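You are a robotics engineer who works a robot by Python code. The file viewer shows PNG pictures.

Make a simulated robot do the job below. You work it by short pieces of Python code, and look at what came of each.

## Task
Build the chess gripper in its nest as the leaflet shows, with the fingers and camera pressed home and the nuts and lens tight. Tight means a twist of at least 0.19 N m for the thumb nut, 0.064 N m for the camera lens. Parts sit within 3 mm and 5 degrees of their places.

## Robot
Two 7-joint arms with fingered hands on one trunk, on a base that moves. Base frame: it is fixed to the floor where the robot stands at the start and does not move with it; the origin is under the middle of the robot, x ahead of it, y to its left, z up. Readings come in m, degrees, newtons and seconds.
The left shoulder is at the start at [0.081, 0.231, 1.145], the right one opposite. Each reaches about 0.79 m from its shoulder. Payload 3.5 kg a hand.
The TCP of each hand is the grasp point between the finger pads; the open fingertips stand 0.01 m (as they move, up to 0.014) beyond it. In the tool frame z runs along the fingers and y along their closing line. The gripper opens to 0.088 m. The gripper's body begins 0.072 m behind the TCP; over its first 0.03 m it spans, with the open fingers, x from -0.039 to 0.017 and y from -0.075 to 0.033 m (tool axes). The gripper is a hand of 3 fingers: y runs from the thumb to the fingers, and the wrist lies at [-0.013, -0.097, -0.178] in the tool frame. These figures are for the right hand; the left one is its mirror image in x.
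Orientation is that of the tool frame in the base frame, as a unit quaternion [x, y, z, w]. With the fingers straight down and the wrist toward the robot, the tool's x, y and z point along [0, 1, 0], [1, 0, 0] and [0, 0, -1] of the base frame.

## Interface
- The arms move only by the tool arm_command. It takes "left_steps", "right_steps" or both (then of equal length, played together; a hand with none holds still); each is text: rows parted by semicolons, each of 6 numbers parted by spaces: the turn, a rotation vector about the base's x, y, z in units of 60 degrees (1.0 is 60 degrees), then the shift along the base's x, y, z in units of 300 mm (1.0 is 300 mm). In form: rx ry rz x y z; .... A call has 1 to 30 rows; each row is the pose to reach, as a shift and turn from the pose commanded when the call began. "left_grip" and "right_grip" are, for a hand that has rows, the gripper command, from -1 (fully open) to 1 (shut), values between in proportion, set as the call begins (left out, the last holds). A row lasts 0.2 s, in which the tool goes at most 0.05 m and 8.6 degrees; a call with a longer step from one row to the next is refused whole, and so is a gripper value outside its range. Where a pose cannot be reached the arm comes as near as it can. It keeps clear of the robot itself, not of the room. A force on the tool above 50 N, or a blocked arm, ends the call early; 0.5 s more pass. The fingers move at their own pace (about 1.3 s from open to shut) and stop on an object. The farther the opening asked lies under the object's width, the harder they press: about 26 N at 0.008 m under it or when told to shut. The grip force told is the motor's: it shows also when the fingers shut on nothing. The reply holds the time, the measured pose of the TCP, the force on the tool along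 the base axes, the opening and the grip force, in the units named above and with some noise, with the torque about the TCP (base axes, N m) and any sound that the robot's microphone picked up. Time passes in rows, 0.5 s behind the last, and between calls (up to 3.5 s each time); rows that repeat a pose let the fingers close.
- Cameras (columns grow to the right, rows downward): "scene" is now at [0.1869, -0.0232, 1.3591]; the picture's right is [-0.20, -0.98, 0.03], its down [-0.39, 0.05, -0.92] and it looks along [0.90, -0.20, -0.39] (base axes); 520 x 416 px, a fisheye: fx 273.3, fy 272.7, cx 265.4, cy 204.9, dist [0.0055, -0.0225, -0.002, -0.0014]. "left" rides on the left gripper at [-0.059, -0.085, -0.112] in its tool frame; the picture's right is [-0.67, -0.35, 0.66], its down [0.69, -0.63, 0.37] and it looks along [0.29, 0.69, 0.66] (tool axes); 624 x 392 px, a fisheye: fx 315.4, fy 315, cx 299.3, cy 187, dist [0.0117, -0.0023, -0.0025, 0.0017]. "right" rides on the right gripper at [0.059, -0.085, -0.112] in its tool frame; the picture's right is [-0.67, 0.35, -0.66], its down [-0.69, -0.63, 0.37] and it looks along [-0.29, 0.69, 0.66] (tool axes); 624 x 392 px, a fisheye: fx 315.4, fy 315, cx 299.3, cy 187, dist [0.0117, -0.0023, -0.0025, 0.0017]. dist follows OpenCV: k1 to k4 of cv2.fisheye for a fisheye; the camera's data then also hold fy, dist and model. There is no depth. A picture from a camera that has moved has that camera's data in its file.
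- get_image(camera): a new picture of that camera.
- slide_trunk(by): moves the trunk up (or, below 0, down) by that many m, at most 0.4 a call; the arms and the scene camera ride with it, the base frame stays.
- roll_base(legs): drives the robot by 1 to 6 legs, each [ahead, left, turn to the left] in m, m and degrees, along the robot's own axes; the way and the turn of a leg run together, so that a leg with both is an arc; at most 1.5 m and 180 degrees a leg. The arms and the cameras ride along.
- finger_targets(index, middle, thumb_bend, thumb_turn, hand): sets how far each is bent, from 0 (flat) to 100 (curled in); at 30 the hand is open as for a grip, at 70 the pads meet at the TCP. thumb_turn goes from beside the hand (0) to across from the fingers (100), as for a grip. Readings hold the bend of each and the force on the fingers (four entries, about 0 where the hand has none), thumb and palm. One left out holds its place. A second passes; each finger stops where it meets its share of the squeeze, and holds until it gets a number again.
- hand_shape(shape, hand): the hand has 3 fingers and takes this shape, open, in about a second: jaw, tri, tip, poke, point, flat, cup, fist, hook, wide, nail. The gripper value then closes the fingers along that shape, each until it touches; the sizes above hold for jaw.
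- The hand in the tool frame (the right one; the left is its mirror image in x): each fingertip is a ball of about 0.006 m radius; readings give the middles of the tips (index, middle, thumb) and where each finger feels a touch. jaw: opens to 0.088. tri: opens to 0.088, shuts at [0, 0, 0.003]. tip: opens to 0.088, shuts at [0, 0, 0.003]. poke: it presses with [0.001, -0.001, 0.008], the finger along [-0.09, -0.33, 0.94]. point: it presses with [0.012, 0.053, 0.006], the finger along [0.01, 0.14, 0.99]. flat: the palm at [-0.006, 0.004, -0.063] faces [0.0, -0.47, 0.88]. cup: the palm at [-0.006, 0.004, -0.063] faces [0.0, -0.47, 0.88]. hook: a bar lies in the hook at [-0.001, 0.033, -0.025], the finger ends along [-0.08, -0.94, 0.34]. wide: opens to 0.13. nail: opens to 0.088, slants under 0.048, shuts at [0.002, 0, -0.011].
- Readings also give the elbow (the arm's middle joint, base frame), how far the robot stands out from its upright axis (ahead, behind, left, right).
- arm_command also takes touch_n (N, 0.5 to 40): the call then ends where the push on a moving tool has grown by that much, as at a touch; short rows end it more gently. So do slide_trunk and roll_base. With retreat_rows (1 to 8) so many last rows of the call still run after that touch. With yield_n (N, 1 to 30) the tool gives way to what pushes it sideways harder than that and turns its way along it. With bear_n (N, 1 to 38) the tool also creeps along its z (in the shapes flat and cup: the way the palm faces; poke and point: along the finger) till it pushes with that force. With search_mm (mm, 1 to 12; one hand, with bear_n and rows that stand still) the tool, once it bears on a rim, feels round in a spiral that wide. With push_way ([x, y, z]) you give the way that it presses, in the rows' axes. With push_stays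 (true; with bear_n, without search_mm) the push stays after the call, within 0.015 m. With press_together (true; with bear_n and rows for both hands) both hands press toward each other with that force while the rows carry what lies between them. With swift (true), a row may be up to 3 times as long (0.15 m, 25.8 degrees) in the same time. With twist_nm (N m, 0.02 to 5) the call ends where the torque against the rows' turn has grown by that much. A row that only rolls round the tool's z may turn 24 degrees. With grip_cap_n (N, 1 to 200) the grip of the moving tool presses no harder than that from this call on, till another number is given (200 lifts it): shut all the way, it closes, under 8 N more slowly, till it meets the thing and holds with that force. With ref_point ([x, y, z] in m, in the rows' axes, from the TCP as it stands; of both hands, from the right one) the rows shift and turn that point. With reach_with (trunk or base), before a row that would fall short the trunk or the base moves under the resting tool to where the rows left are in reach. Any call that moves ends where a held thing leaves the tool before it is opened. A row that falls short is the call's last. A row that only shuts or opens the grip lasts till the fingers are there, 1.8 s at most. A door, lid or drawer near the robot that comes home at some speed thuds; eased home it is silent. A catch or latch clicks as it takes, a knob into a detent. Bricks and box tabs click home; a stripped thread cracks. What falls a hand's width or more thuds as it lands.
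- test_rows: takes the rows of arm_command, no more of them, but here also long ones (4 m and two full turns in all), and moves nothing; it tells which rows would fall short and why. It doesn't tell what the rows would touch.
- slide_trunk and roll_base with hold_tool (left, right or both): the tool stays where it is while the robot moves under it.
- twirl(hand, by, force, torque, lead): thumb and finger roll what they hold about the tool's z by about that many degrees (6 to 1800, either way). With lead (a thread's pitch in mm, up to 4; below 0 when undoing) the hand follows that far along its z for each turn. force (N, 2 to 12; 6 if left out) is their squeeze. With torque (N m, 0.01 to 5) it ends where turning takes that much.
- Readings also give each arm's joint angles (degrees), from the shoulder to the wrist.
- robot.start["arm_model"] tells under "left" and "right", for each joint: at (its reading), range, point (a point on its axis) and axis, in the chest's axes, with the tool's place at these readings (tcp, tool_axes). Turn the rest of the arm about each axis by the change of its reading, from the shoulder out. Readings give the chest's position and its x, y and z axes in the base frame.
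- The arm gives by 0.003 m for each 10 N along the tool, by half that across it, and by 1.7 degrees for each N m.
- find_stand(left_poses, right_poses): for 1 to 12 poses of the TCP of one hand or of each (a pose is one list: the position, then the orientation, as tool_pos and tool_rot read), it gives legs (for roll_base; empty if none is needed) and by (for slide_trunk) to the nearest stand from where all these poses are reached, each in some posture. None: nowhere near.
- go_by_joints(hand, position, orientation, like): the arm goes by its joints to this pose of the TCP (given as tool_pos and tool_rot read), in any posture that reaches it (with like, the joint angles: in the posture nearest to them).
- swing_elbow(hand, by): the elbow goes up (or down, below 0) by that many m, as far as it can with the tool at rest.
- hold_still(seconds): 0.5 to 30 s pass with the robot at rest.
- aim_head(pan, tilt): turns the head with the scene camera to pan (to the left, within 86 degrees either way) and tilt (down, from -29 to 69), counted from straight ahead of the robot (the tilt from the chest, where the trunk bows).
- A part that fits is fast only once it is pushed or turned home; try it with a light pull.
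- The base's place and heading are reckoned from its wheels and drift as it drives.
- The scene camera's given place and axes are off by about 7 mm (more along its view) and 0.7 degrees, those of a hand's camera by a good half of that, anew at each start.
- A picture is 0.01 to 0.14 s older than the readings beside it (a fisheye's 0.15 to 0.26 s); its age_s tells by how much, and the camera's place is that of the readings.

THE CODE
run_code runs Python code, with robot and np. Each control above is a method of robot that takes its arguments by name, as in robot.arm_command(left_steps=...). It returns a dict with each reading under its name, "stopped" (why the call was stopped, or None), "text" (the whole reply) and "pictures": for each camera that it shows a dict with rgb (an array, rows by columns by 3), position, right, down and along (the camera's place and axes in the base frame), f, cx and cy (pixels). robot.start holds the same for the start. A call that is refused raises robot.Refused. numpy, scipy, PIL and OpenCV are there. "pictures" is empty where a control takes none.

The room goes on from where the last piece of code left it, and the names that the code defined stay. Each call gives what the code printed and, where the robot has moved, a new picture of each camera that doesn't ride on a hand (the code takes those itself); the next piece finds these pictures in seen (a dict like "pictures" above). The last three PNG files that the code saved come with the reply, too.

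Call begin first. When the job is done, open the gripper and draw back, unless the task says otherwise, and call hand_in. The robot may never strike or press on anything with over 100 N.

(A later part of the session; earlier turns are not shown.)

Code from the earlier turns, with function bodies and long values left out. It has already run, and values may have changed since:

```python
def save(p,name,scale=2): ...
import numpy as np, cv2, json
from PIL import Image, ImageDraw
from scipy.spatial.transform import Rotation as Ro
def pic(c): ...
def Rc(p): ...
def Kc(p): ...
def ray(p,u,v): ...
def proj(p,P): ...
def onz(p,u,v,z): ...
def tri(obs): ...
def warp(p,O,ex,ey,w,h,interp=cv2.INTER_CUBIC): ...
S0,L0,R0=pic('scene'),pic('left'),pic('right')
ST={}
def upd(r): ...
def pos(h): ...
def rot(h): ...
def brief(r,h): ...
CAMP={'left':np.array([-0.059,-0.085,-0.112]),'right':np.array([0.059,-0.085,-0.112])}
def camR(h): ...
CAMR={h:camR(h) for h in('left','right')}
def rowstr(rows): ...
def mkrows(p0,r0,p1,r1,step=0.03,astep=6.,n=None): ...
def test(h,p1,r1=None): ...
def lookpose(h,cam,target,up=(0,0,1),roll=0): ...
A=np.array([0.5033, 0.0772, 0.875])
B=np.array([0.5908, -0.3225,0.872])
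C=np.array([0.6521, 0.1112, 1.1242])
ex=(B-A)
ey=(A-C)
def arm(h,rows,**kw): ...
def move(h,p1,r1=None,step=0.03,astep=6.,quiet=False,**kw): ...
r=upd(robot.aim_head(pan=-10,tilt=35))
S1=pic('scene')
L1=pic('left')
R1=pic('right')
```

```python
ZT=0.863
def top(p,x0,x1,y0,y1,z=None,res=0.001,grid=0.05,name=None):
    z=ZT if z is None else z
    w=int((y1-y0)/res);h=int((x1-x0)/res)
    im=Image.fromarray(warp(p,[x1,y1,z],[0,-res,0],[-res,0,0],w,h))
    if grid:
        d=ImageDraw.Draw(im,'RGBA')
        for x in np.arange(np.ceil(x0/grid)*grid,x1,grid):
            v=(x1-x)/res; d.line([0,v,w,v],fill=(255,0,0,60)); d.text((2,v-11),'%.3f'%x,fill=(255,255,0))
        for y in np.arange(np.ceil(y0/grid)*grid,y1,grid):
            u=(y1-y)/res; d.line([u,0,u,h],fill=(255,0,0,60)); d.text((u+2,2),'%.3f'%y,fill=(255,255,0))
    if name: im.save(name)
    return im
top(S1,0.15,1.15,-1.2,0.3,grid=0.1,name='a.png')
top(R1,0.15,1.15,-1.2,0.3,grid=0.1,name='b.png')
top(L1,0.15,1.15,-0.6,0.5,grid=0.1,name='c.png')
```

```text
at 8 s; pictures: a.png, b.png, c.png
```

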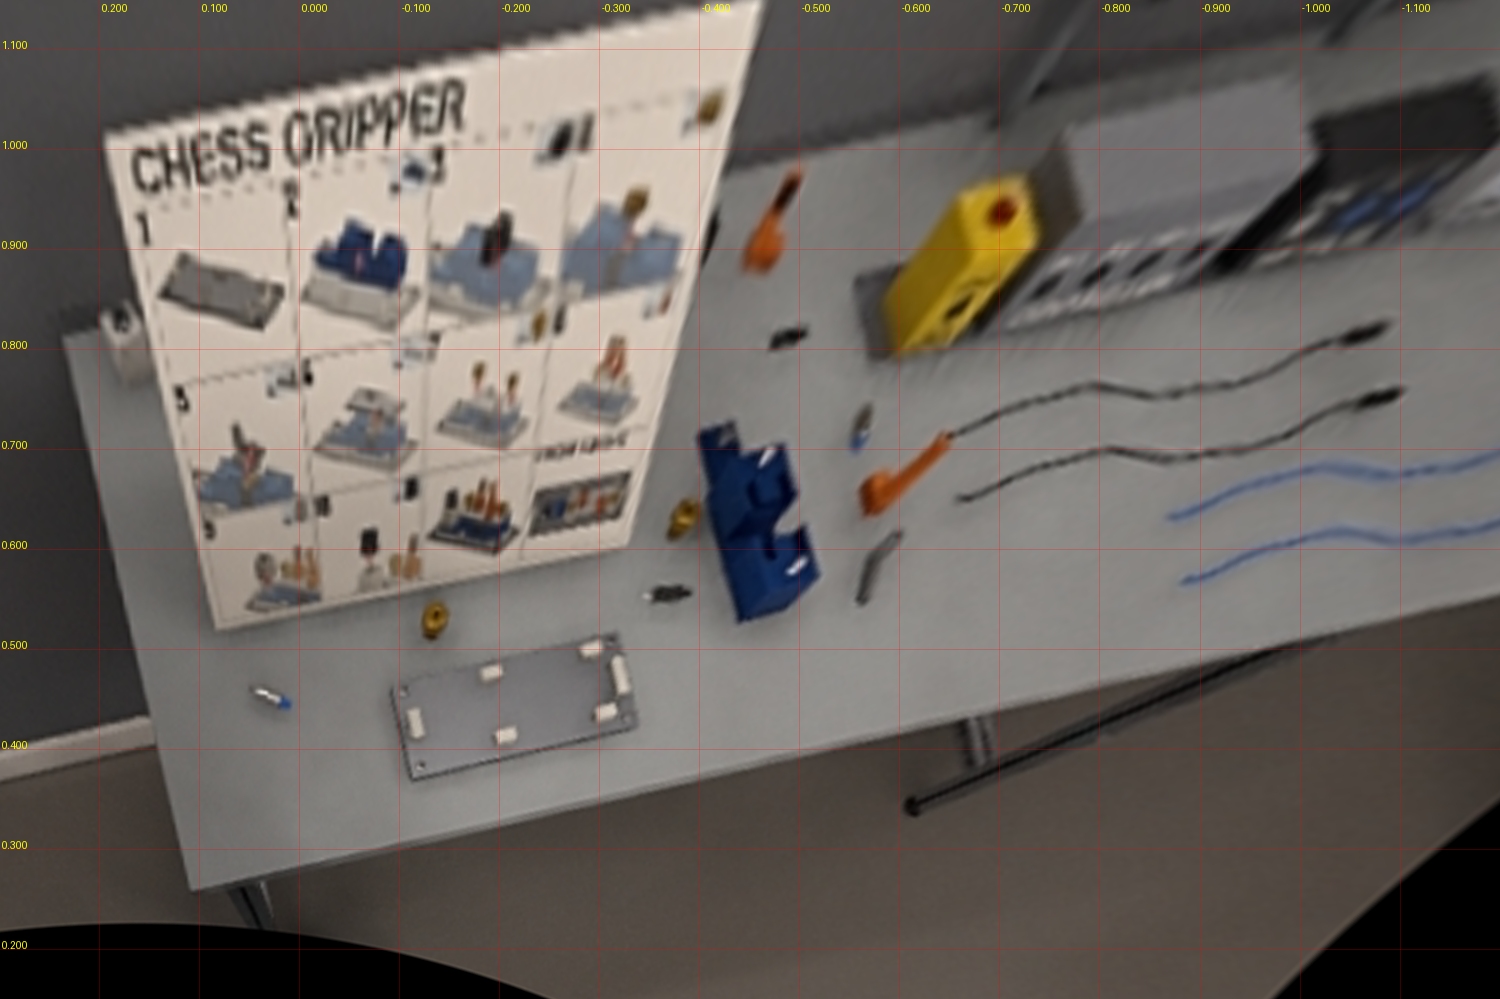

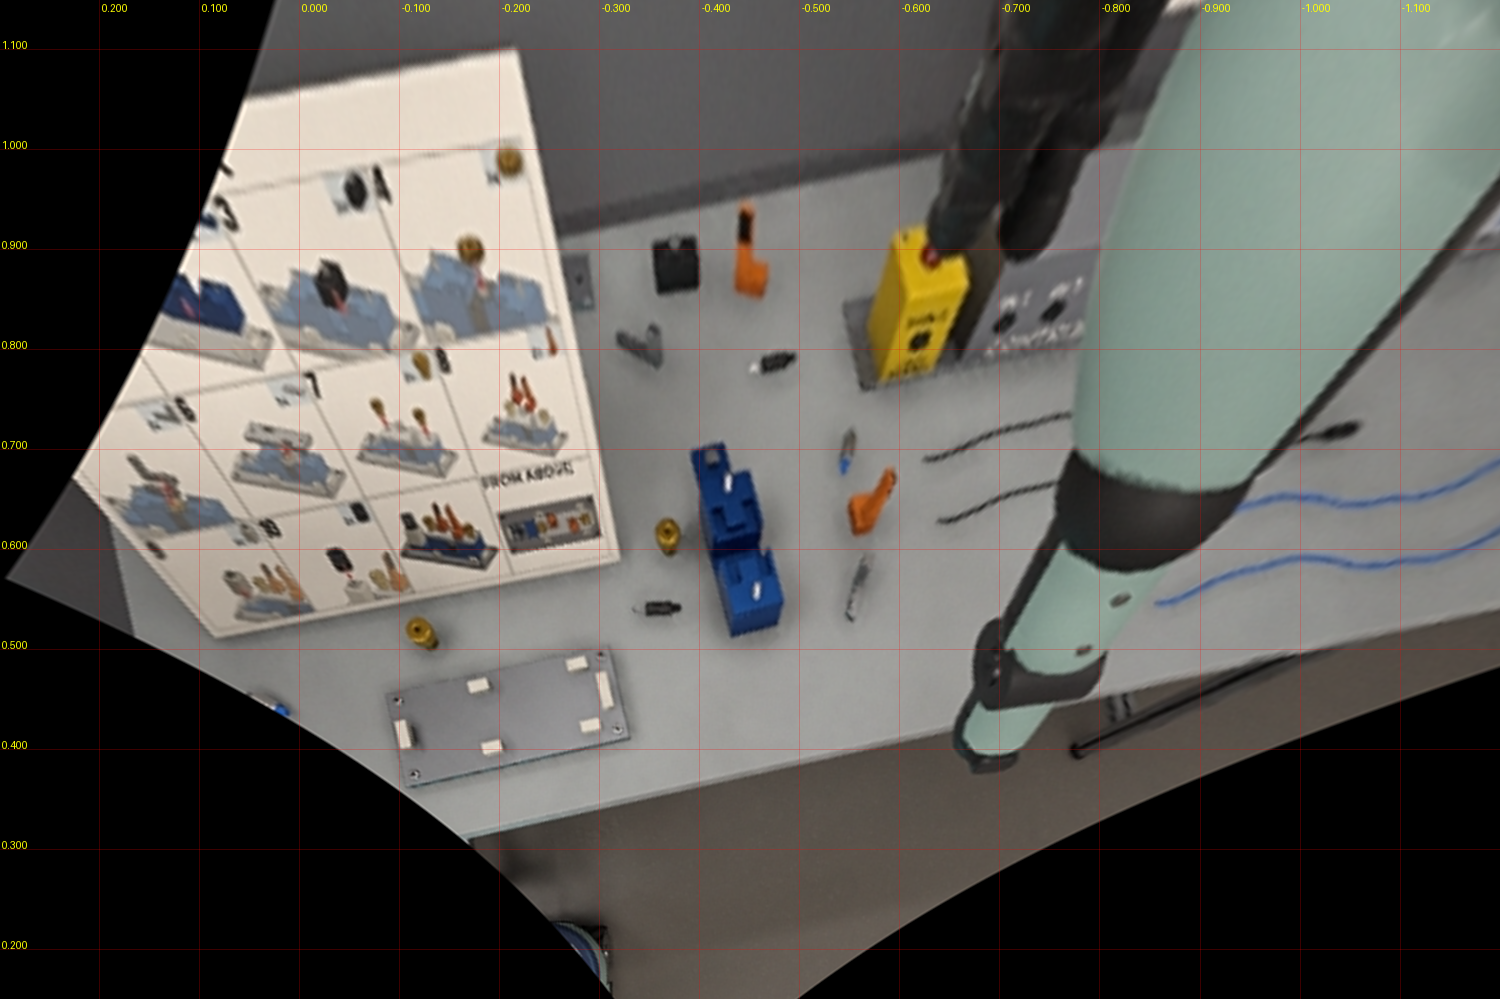

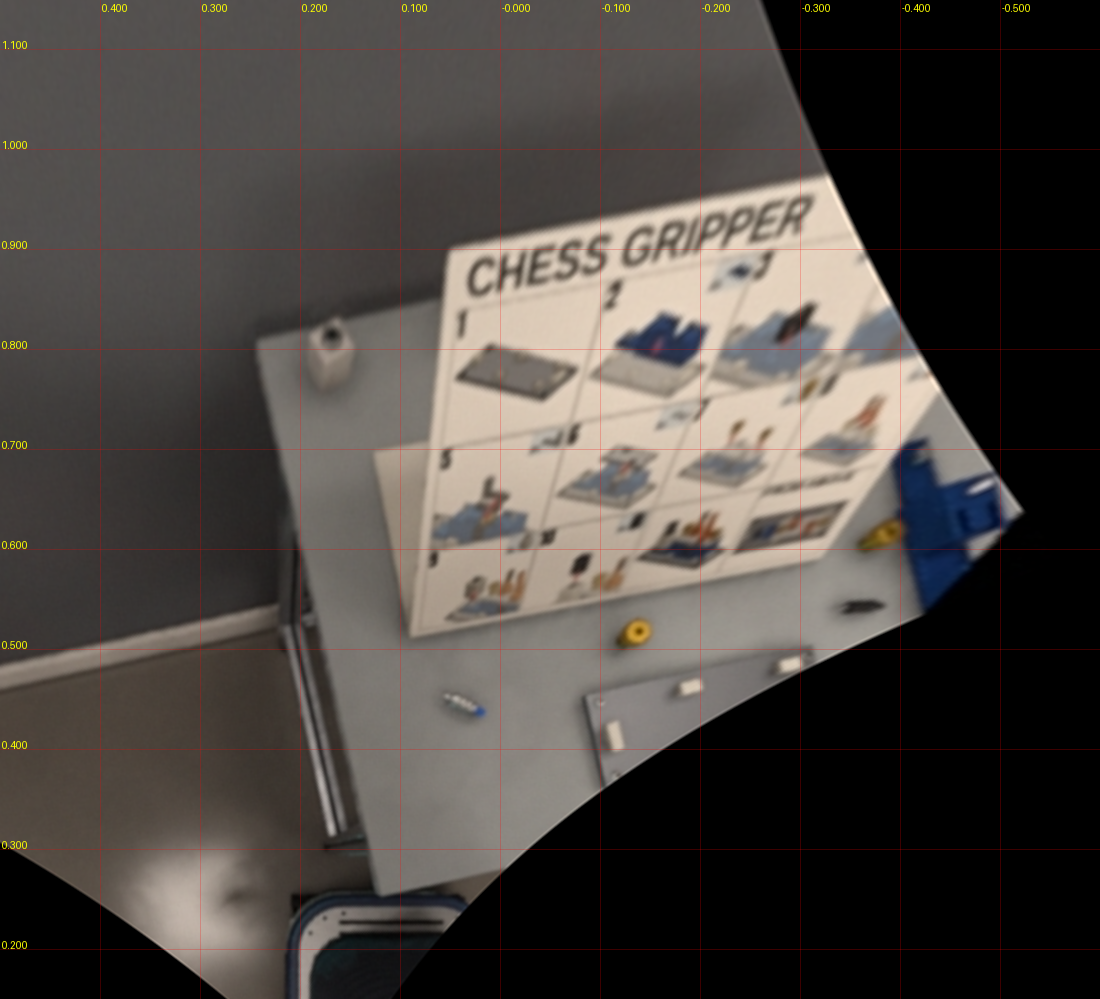

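```python
A=np.array([0.513,0.085,0.868]);B=np.array([0.592,-0.319,0.868])
print(tri([(S1,532/3,653/3),(L1,840/2,182/2),(L0,415/2,411/2),(S0,284/2,452/2)]))
print(tri([(S1,953/3,559/3),(R1,467/2,101/2),(S0,651/2,397/2)]))
print(tri([(S1,614/3,952/3),(L1,1031/2,379/2),(L0,778/2,632/2),(R1,29/2,116/2)]))
print(tri([(S1,994/3,832/3),(R1,297/2,322/2),(R0,367/2,221/2),(L0,1096/2,188/2)]))
DOWN=Ro.from_matrix(np.array([[0,1,0],[1,0,0],[0,0,-1.]]).T)
def Rz(a): return Ro.from_euler('z',a,degrees=True)
def Ry(a): return Ro.from_euler('y',a,degrees=True)
def Rx(a): return Ro.from_euler('x',a,degrees=True)
def handpts(h,openw=True):
    s=1 if h=='right' else -1
    P=[]
    for x in(-0.024,0.02):
        for y in(-0.057,0.062):
            for z in(0.012,-0.07): P.append([s*x,y,z])
    for x in(-0.039,0.017):
        for y in(-0.075,0.033):
            for z in(-0.072,-0.102): P.append([s*x,y,z])
    for d in np.r_[np.eye(3),-np.eye(3)]:
        P.append(np.array([s*0.059,-0.085,-0.112])+0.025*d)
        P.append(np.array([-s*0.013,-0.097,-0.178])+0.06*d)
    return np.array(P)
for pix in [(150,130),(120,150),(100,200),(180,80)]:
    d=ray(R1,*pix); print(pix,d, np.degrees(np.arctan2(d[1],d[0])),np.degrees(np.arcsin(d[2])))
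r=upd(robot.hand_shape(shape='fist',hand='right'))
save(pic('right'),'a.png')
```

```text
(array([0.6643, 0.1168, 1.1177]), [array([-0.8,  1.4]), array([ 0. , -2.2]), array([-0.3, -2.2]), array([-0.8,  0.6])])
(array([ 0.7389, -0.2938,  1.1239]), [array([0.4, 1.4]), array([ 2.2, -3. ]), array([0.3, 1.2])])
(array([0.5144, 0.086 , 0.8599]), [array([-0.9,  2. ]), array([ 0.6, -1.7]), array([-0.9, -2.2]), array([-0.1, -0.5])])
(array([ 0.5907, -0.3223,  0.8665]), [array([-0.3,  1.8]), array([0.5, 0.2]), array([ 0.5, -1.5]), array([-0.4, -2.4])])
(150, 130) [ 0.5594  0.1741 -0.8104] 17.289502846276687 -54.13405090217462
(120, 150) [ 0.4651  0.1979 -0.8629] 23.046245199317116 -59.6395585314977
(100, 200) [ 0.3324  0.1396 -0.9328] 22.776059996365895 -68.8704116849134
(180, 80) [ 0.6858  0.2173 -0.6946] 17.581292714195655 -43.99555985774986
at 9 s; pictures: scene, a.png
```

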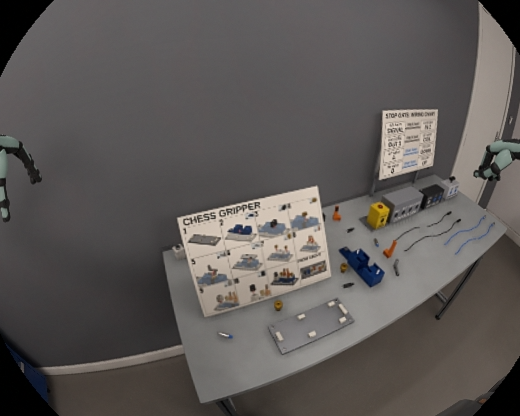

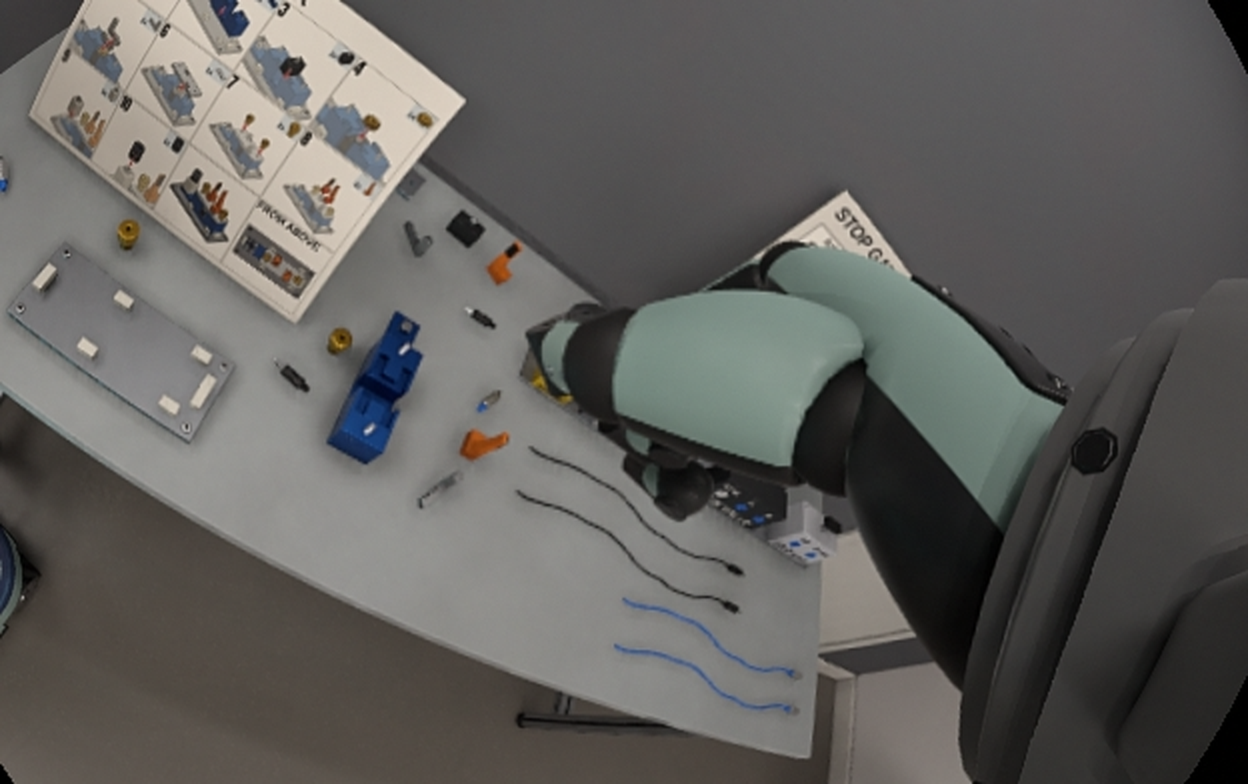

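```python
A=np.array([0.514,0.086,0.862]);B=np.array([0.591,-0.321,0.862]);C=np.array([0.662,0.114,1.120])
LX=(B-A);LY=(A-C);LN=np.cross(LY,LX);LN/=np.linalg.norm(LN);print(LN)
def leafpt(u,v): return C+u*LX+v*LY
def fistpts(h):
    P=handpts(h); P[:8,1]=np.clip(P[:8,1],-0.044,0.035); P[:8,2]=np.minimum(P[:8,2],-0.008); return P
def station(h,T,Rt,pix,dist):
    p={'right':R0,'left':L0}[h]
    dc=Rc(p).T@ray(p,*pix); d=Rt.apply(CAMR[h]@dc)
    cam=T-d*dist
    return cam-Rt.apply(CAMP[h]),d
r=upd(robot.slide_trunk(by=-0.15)); brief(r,'right')
Rt=Rz(5)*Ry(-12)*DOWN
for u,v in[(0.75,0.3),(0.3,0.3),(0.25,0.56),(0.75,0.56),(0.75,0.82),(0.25,0.82)]:
    t,d=station('right',leafpt(u,v),Rt,(165,110),0.185)
    P=t+Rt.apply(fistpts('right'))
    print(u,v,t,d@LN,'clear',((P-A)@LN).min(),P[:,2].min(),test('right',t,Rt)[:150])
```

```text
[-0.8485 -0.1605  0.5042]
right t 11.6 pos [0.3223, -0.459, 1.2062] rot [0.707, 0.707, 0.001, 0.002] F [-0.7, 0.1, 0.4] M [-0.02, -0.03, -0.02] w 0.0002 ff 0.0 stop None
0.75 0.3 [ 0.6487 -0.295   1.0653] -0.9842025070281615 clear 0.027275970815352296 1.0639560290807029 every row is in reach
right fingertips at the last pose, as now bent (base frame): [[0.632, -0.291, 1.112], [0.632, -0.303, 1.111], [0.658, -0.276, 1.
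0.3 0.3 [ 0.614  -0.1119  1.0653] -0.9842025070281615 clear 0.027275970815352282 1.0639560290807029 every row is in reach
right fingertips at the last pose, as now bent (base frame): [[0.598, -0.108, 1.112], [0.598, -0.12, 1.111], [0.624, -0.093, 1.0
0.25 0.56 [ 0.5717 -0.0988  0.9982] -0.9842025070281615 clear 0.027275970815352366 0.9968760290807029 every row is in reach
right fingertips at the last pose, as now bent (base frame): [[0.555, -0.095, 1.044], [0.555, -0.107, 1.044], [0.581, -0.08, 1.0
0.75 0.56 [ 0.6102 -0.3023  0.9982] -0.9842025070281615 clear 0.027275970815352366 0.9968760290807029 every row is in reach
right fingertips at the last pose, as now bent (base frame): [[0.594, -0.299, 1.044], [0.594, -0.311, 1.044], [0.62, -0.283, 1.0
0.75 0.82 [ 0.5717 -0.3096  0.9311] -0.9842025070281615 clear 0.027275970815352317 0.9297960290807029 every row is in reach
right fingertips at the last pose, as now bent (base frame): [[0.555, -0.306, 0.977], [0.555, -0.318, 0.977], [0.581, -0.291, 0.
0.25 0.82 [ 0.5332 -0.1061  0.9311] -0.9842025070281615 clear 0.027275970815352324 0.9297960290807029 every row is in reach
right fingertips at the last pose, as now bent (base frame): [[0.517, -0.102, 0.977], [0.517, -0.114, 0.977], [0.543, -0.087, 0.
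at 12 s; pictures: scene
```

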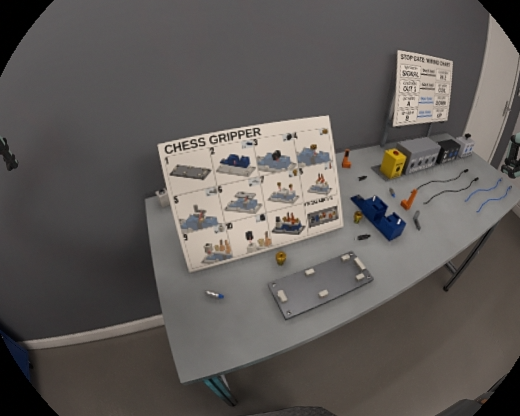

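```python
def avgpic(c,n=4):
    ps=[pic(c) for i in range(n)]
    p=dict(ps[-1]); p['rgb']=np.clip(np.mean([q['rgb'].astype(float) for q in ps],0)+0.5,0,255).astype(np.uint8)
    p['tool_pos']=pos(c) if c!='scene' else None; p['tool_rot']=rot(c) if c!='scene' else None
    return p
def sharp(im,s=2.5,a=0.8):
    im=np.asarray(im).astype(np.float32); b=cv2.GaussianBlur(im,(0,0),s)
    return np.clip(im+a*(im-b),0,255).astype(np.uint8)
def leafview(p,u0,u1,v0,v1,name,ppm=6500):
    w=int((u1-u0)*0.414*ppm);h=int((v1-v0)*0.298*ppm)
    im=warp(p,leafpt(u0,v0),LX*(u1-u0)/w,LY*(v1-v0)/h,w,h,cv2.INTER_LANCZOS4)
    Image.fromarray(sharp(im,4,0.8)).save(name)
LP={}
move('right',[0.5,-0.33,1.15],Rt)
t,d=station('right',leafpt(0.75,0.28),Rt,(165,110),0.185)
move('right',t,Rt,step=0.02); robot.hold_still(seconds=0.5)
LP['a']=avgpic('right'); save(LP['a'],'a.png'); leafview(LP['a'],0.48,1.02,0.08,0.72,'b.png')
```

```text
right t 14.4 pos [0.4993, -0.3294, 1.1481] rot [0.673, 0.733, 0.073, 0.067] F [-0.1, -0.7, -0.2] M [-0.01, 0.02, 0.02] w 0.0002 ff 0.0 stop None
   err mm [-0.7  0.6 -1.9] deg 0.64
right t 16.7 pos [0.6337, -0.2984, 1.0812] rot [0.67, 0.735, 0.08, 0.069] F [-0.2, -0.2, -0.5] M [-0.04, 0.01, -0.05] w 0.0002 ff 0.0 stop None
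   err mm [-17.9  -3.9  10.8] deg 0.48
at 17 s; pictures: scene, a.png, b.png
```

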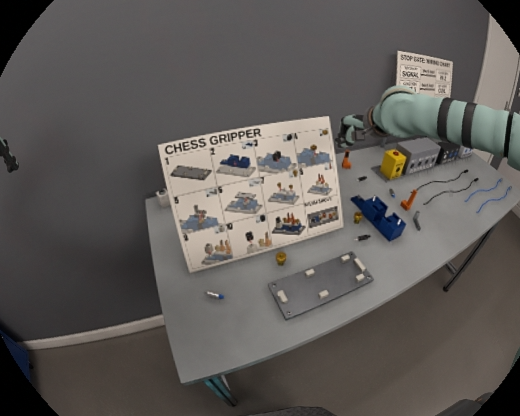

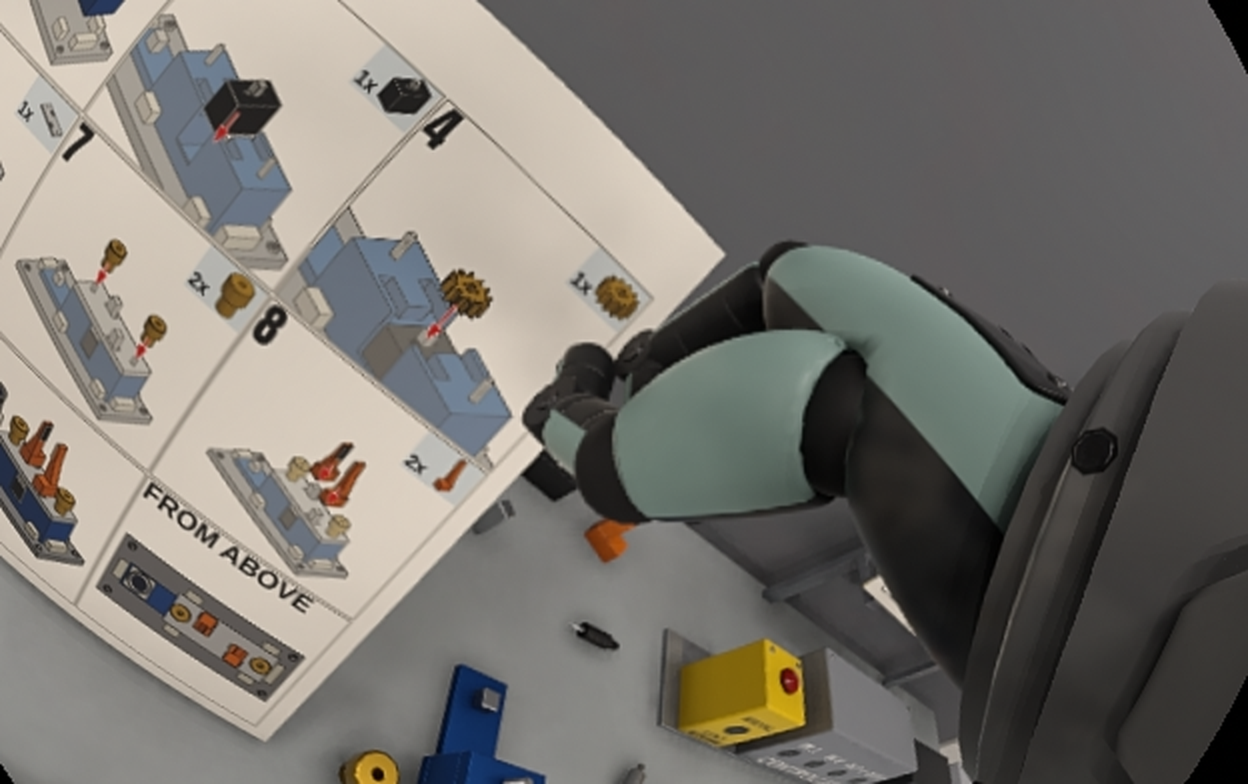

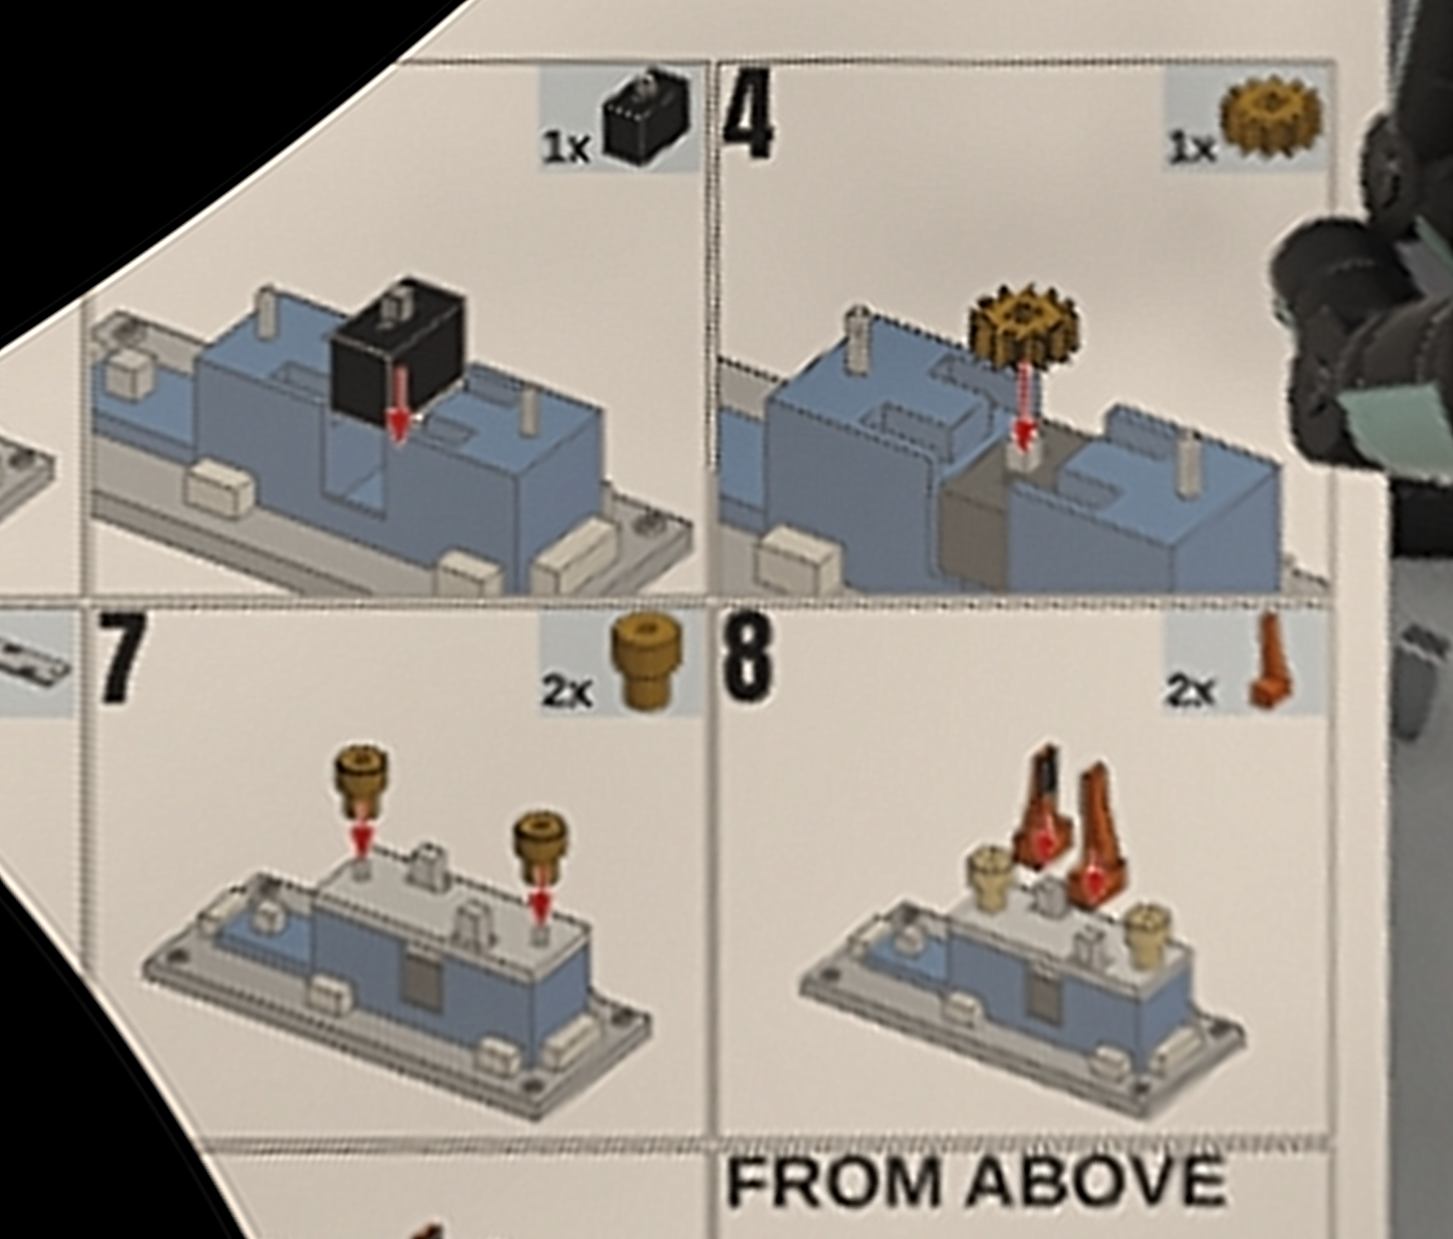

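```python
r=upd(robot.hold_still(seconds=0.5)); print(r['text'])
t,d=station('right',leafpt(0.30,0.45),Rt,(165,110),0.19)
r=move('right',t+LN*0.02,Rt,step=0.02); r=move('right',t,Rt,step=0.01); print(r['text'][-900:]); upd(robot.hold_still(seconds=0.5))
LP['b']=avgpic('right'); leafview(LP['b'],0.0,0.54,0.08,0.72,'b.png')
t,d=station('right',leafpt(0.30,0.72),Rt,(165,110),0.19)
r=move('right',t,Rt,step=0.01); upd(robot.hold_still(seconds=0.5))
LP['c']=avgpic('right'); leafview(LP['c'],0.0,0.54,0.38,1.0,'c.png')
t,d=station('right',leafpt(0.72,0.72),Rt,(165,110),0.19)
r=move('right',t,Rt,step=0.015); upd(robot.hold_still(seconds=0.5))
LP['d']=avgpic('right'); leafview(LP['d'],0.48,1.02,0.38,1.0,'d.png')
```

```text
time_s: 17.7
left_tool_pos: [0.379, 0.2831, 1.252]
left_tool_rot: [0.706, 0.708, -0.001, -0.002]
left_contact_force: [-0.6, -0.2, -1.0]
left_mean force: [-0.31, -0.17, 0.1]
left_moment: [-0.01, -0.01, 0.02]
left_gripper_width: 0.0879
left_finger_force: 0.1
left_shape: jaw
left_bend: [30.0, 30.0, 30.0, 97.0]
left_finger forces: [0.1, 0.0, 0.1, 0.1, 0.1, 0.0]
left_fingertips: [[-0.0055, 0.0493, 0.0014], [0.0087, 0.0508, 0.0029], [-0.0004, -0.0503, 0.0012]]
left_joint angles: [100.0, 99.1, -45.4, 123.6, 138.8, -113.9, 90.7]
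left_elbow: [0.1369, 0.5073, 1.3003]
right_tool_pos: [0.6347, -0.2983, 1.0797]
right_tool_rot: [0.67, 0.735, 0.08, 0.069]
right_contact_force: [-0.1, -0.2, 1.0]
right_mean force: [0.22, 0.08, 0.18]
right_moment: [0.04, -0.03, 0.0]
right_gripper_width: 0.0002
right_finger_force: 0.1
right_shape: fist
right_bend: [100.0, 100.0, 86.0, 85.0]
right_finger forces: [0.0, 0.0, 0.0, 0.1, 0.1, 0.0]
right_fingertips: [[0.0046, -0.0045, -0.0481], [-0.0077, -0.0066, -0.0487], [0.0155, 0.0147, -0.0161]]
right_joint angles: [-65.6, 146.5, 66.1, 80.6, 97.5, -35.7, 49.3]
right_elbow: [0.2366, -0.4202, 1.2954]
trunk travel left (down, up): [-0.25, 0.205]
robot x, y, heading: [-0.0012, 0.0018, -0.4]
stands out: [0.656, 0.23, 0.574, 0.497]
chest position: [0.0059, -0.0006, 1.1726]
chest axes: [[0.9934, 0.0, -0.1144], [0.0, 1.0, -0.0001], [0.1144, 0.0001, 0.9934]]
head pan, tilt: [-10.1, 34.9]
right t 18.4 pos [0.6276, -0.2817, 1.0775] rot [0.67, 0.735, 0.081, 0.073] F [0.1, 0.7, -0.1] M [0.05, -0.01, 0.0] w 0.0002 ff 0.2 stop None
   err mm [  56.5 -161.2   37.7] deg 0.6
right t 19.0 pos [0.6221, -0.2722, 1.0755] rot [0.67, 0.735, 0.081, 0.073] F [0.1, 0.2, -0.1] M [-0.04, 0.02, 0.01] w 0.0002 ff 0.0 stop None
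   err mm [  34.  -154.9   45.8] deg 0.6
ht_moment: [-0.04, 0.02, 0.01]
right_gripper_width: 0.0002
right_finger_force: 0.0
right_shape: fist
right_bend: [100.0, 100.0, 86.0, 85.0]
right_finger forces: [0.1, 0.1, 0.0, 0.0, 0.1, 0.0]
right_fingertips: [[0.0046, -0.0045, -0.0481], [-0.0077, -0.0066, -0.0487], [0.0155, 0.0147, -0.0161]]
right_joint angles: [-65.9, 146.4, 68.0, 86.4, 88.0, -38.1, 61.0]
right_elbow: [0.2362, -0.4227, 1.2981]
right hand out of reach, approached as far as the arm can: row 2 (row 2: joint 1, 2 at its end (1 is at the shoulder); short by 0.01 m and 0.0 degrees)
right joints allow a turn about the tool's z of: [0.0, 0.0]
trunk travel left (down, up): [-0.25, 0.205]
robot x, y, heading: [-0.0012, 0.0018, -0.4]
stands out: [0.644, 0.23, 0.575, 0.498]
chest position: [0.0073, 0.0002, 1.1755]
chest axes: [[0.9935, -0.0001, -0.1138], [0.0, 1.0, -0.0004], [0.1138, 0.0004, 0.9935]]
head pan, tilt: [-10.1, 34.9]
right t 19.9 pos [0.6172, -0.2668, 1.07] rot [0.67, 0.735, 0.082, 0.072] F [0.3, -0.1, -0.3] M [-0.01, -0.02, 0.0] w 0.0002 ff 0.0 stop None
   err mm [  69.  -141.9  110. ] deg 0.65
right t 22.1 pos [0.5901, -0.2879, 0.9867] rot [0.673, 0.732, 0.079, 0.068] F [0.1, -0.7, 0.0] M [0.0, 0.0, 0.01] w 0.0002 ff 0.0 stop None
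   err mm [ 9.6  7.9 26.7] deg 0.42
at 23 s; pictures: scene, b.png, c.png, d.png
```

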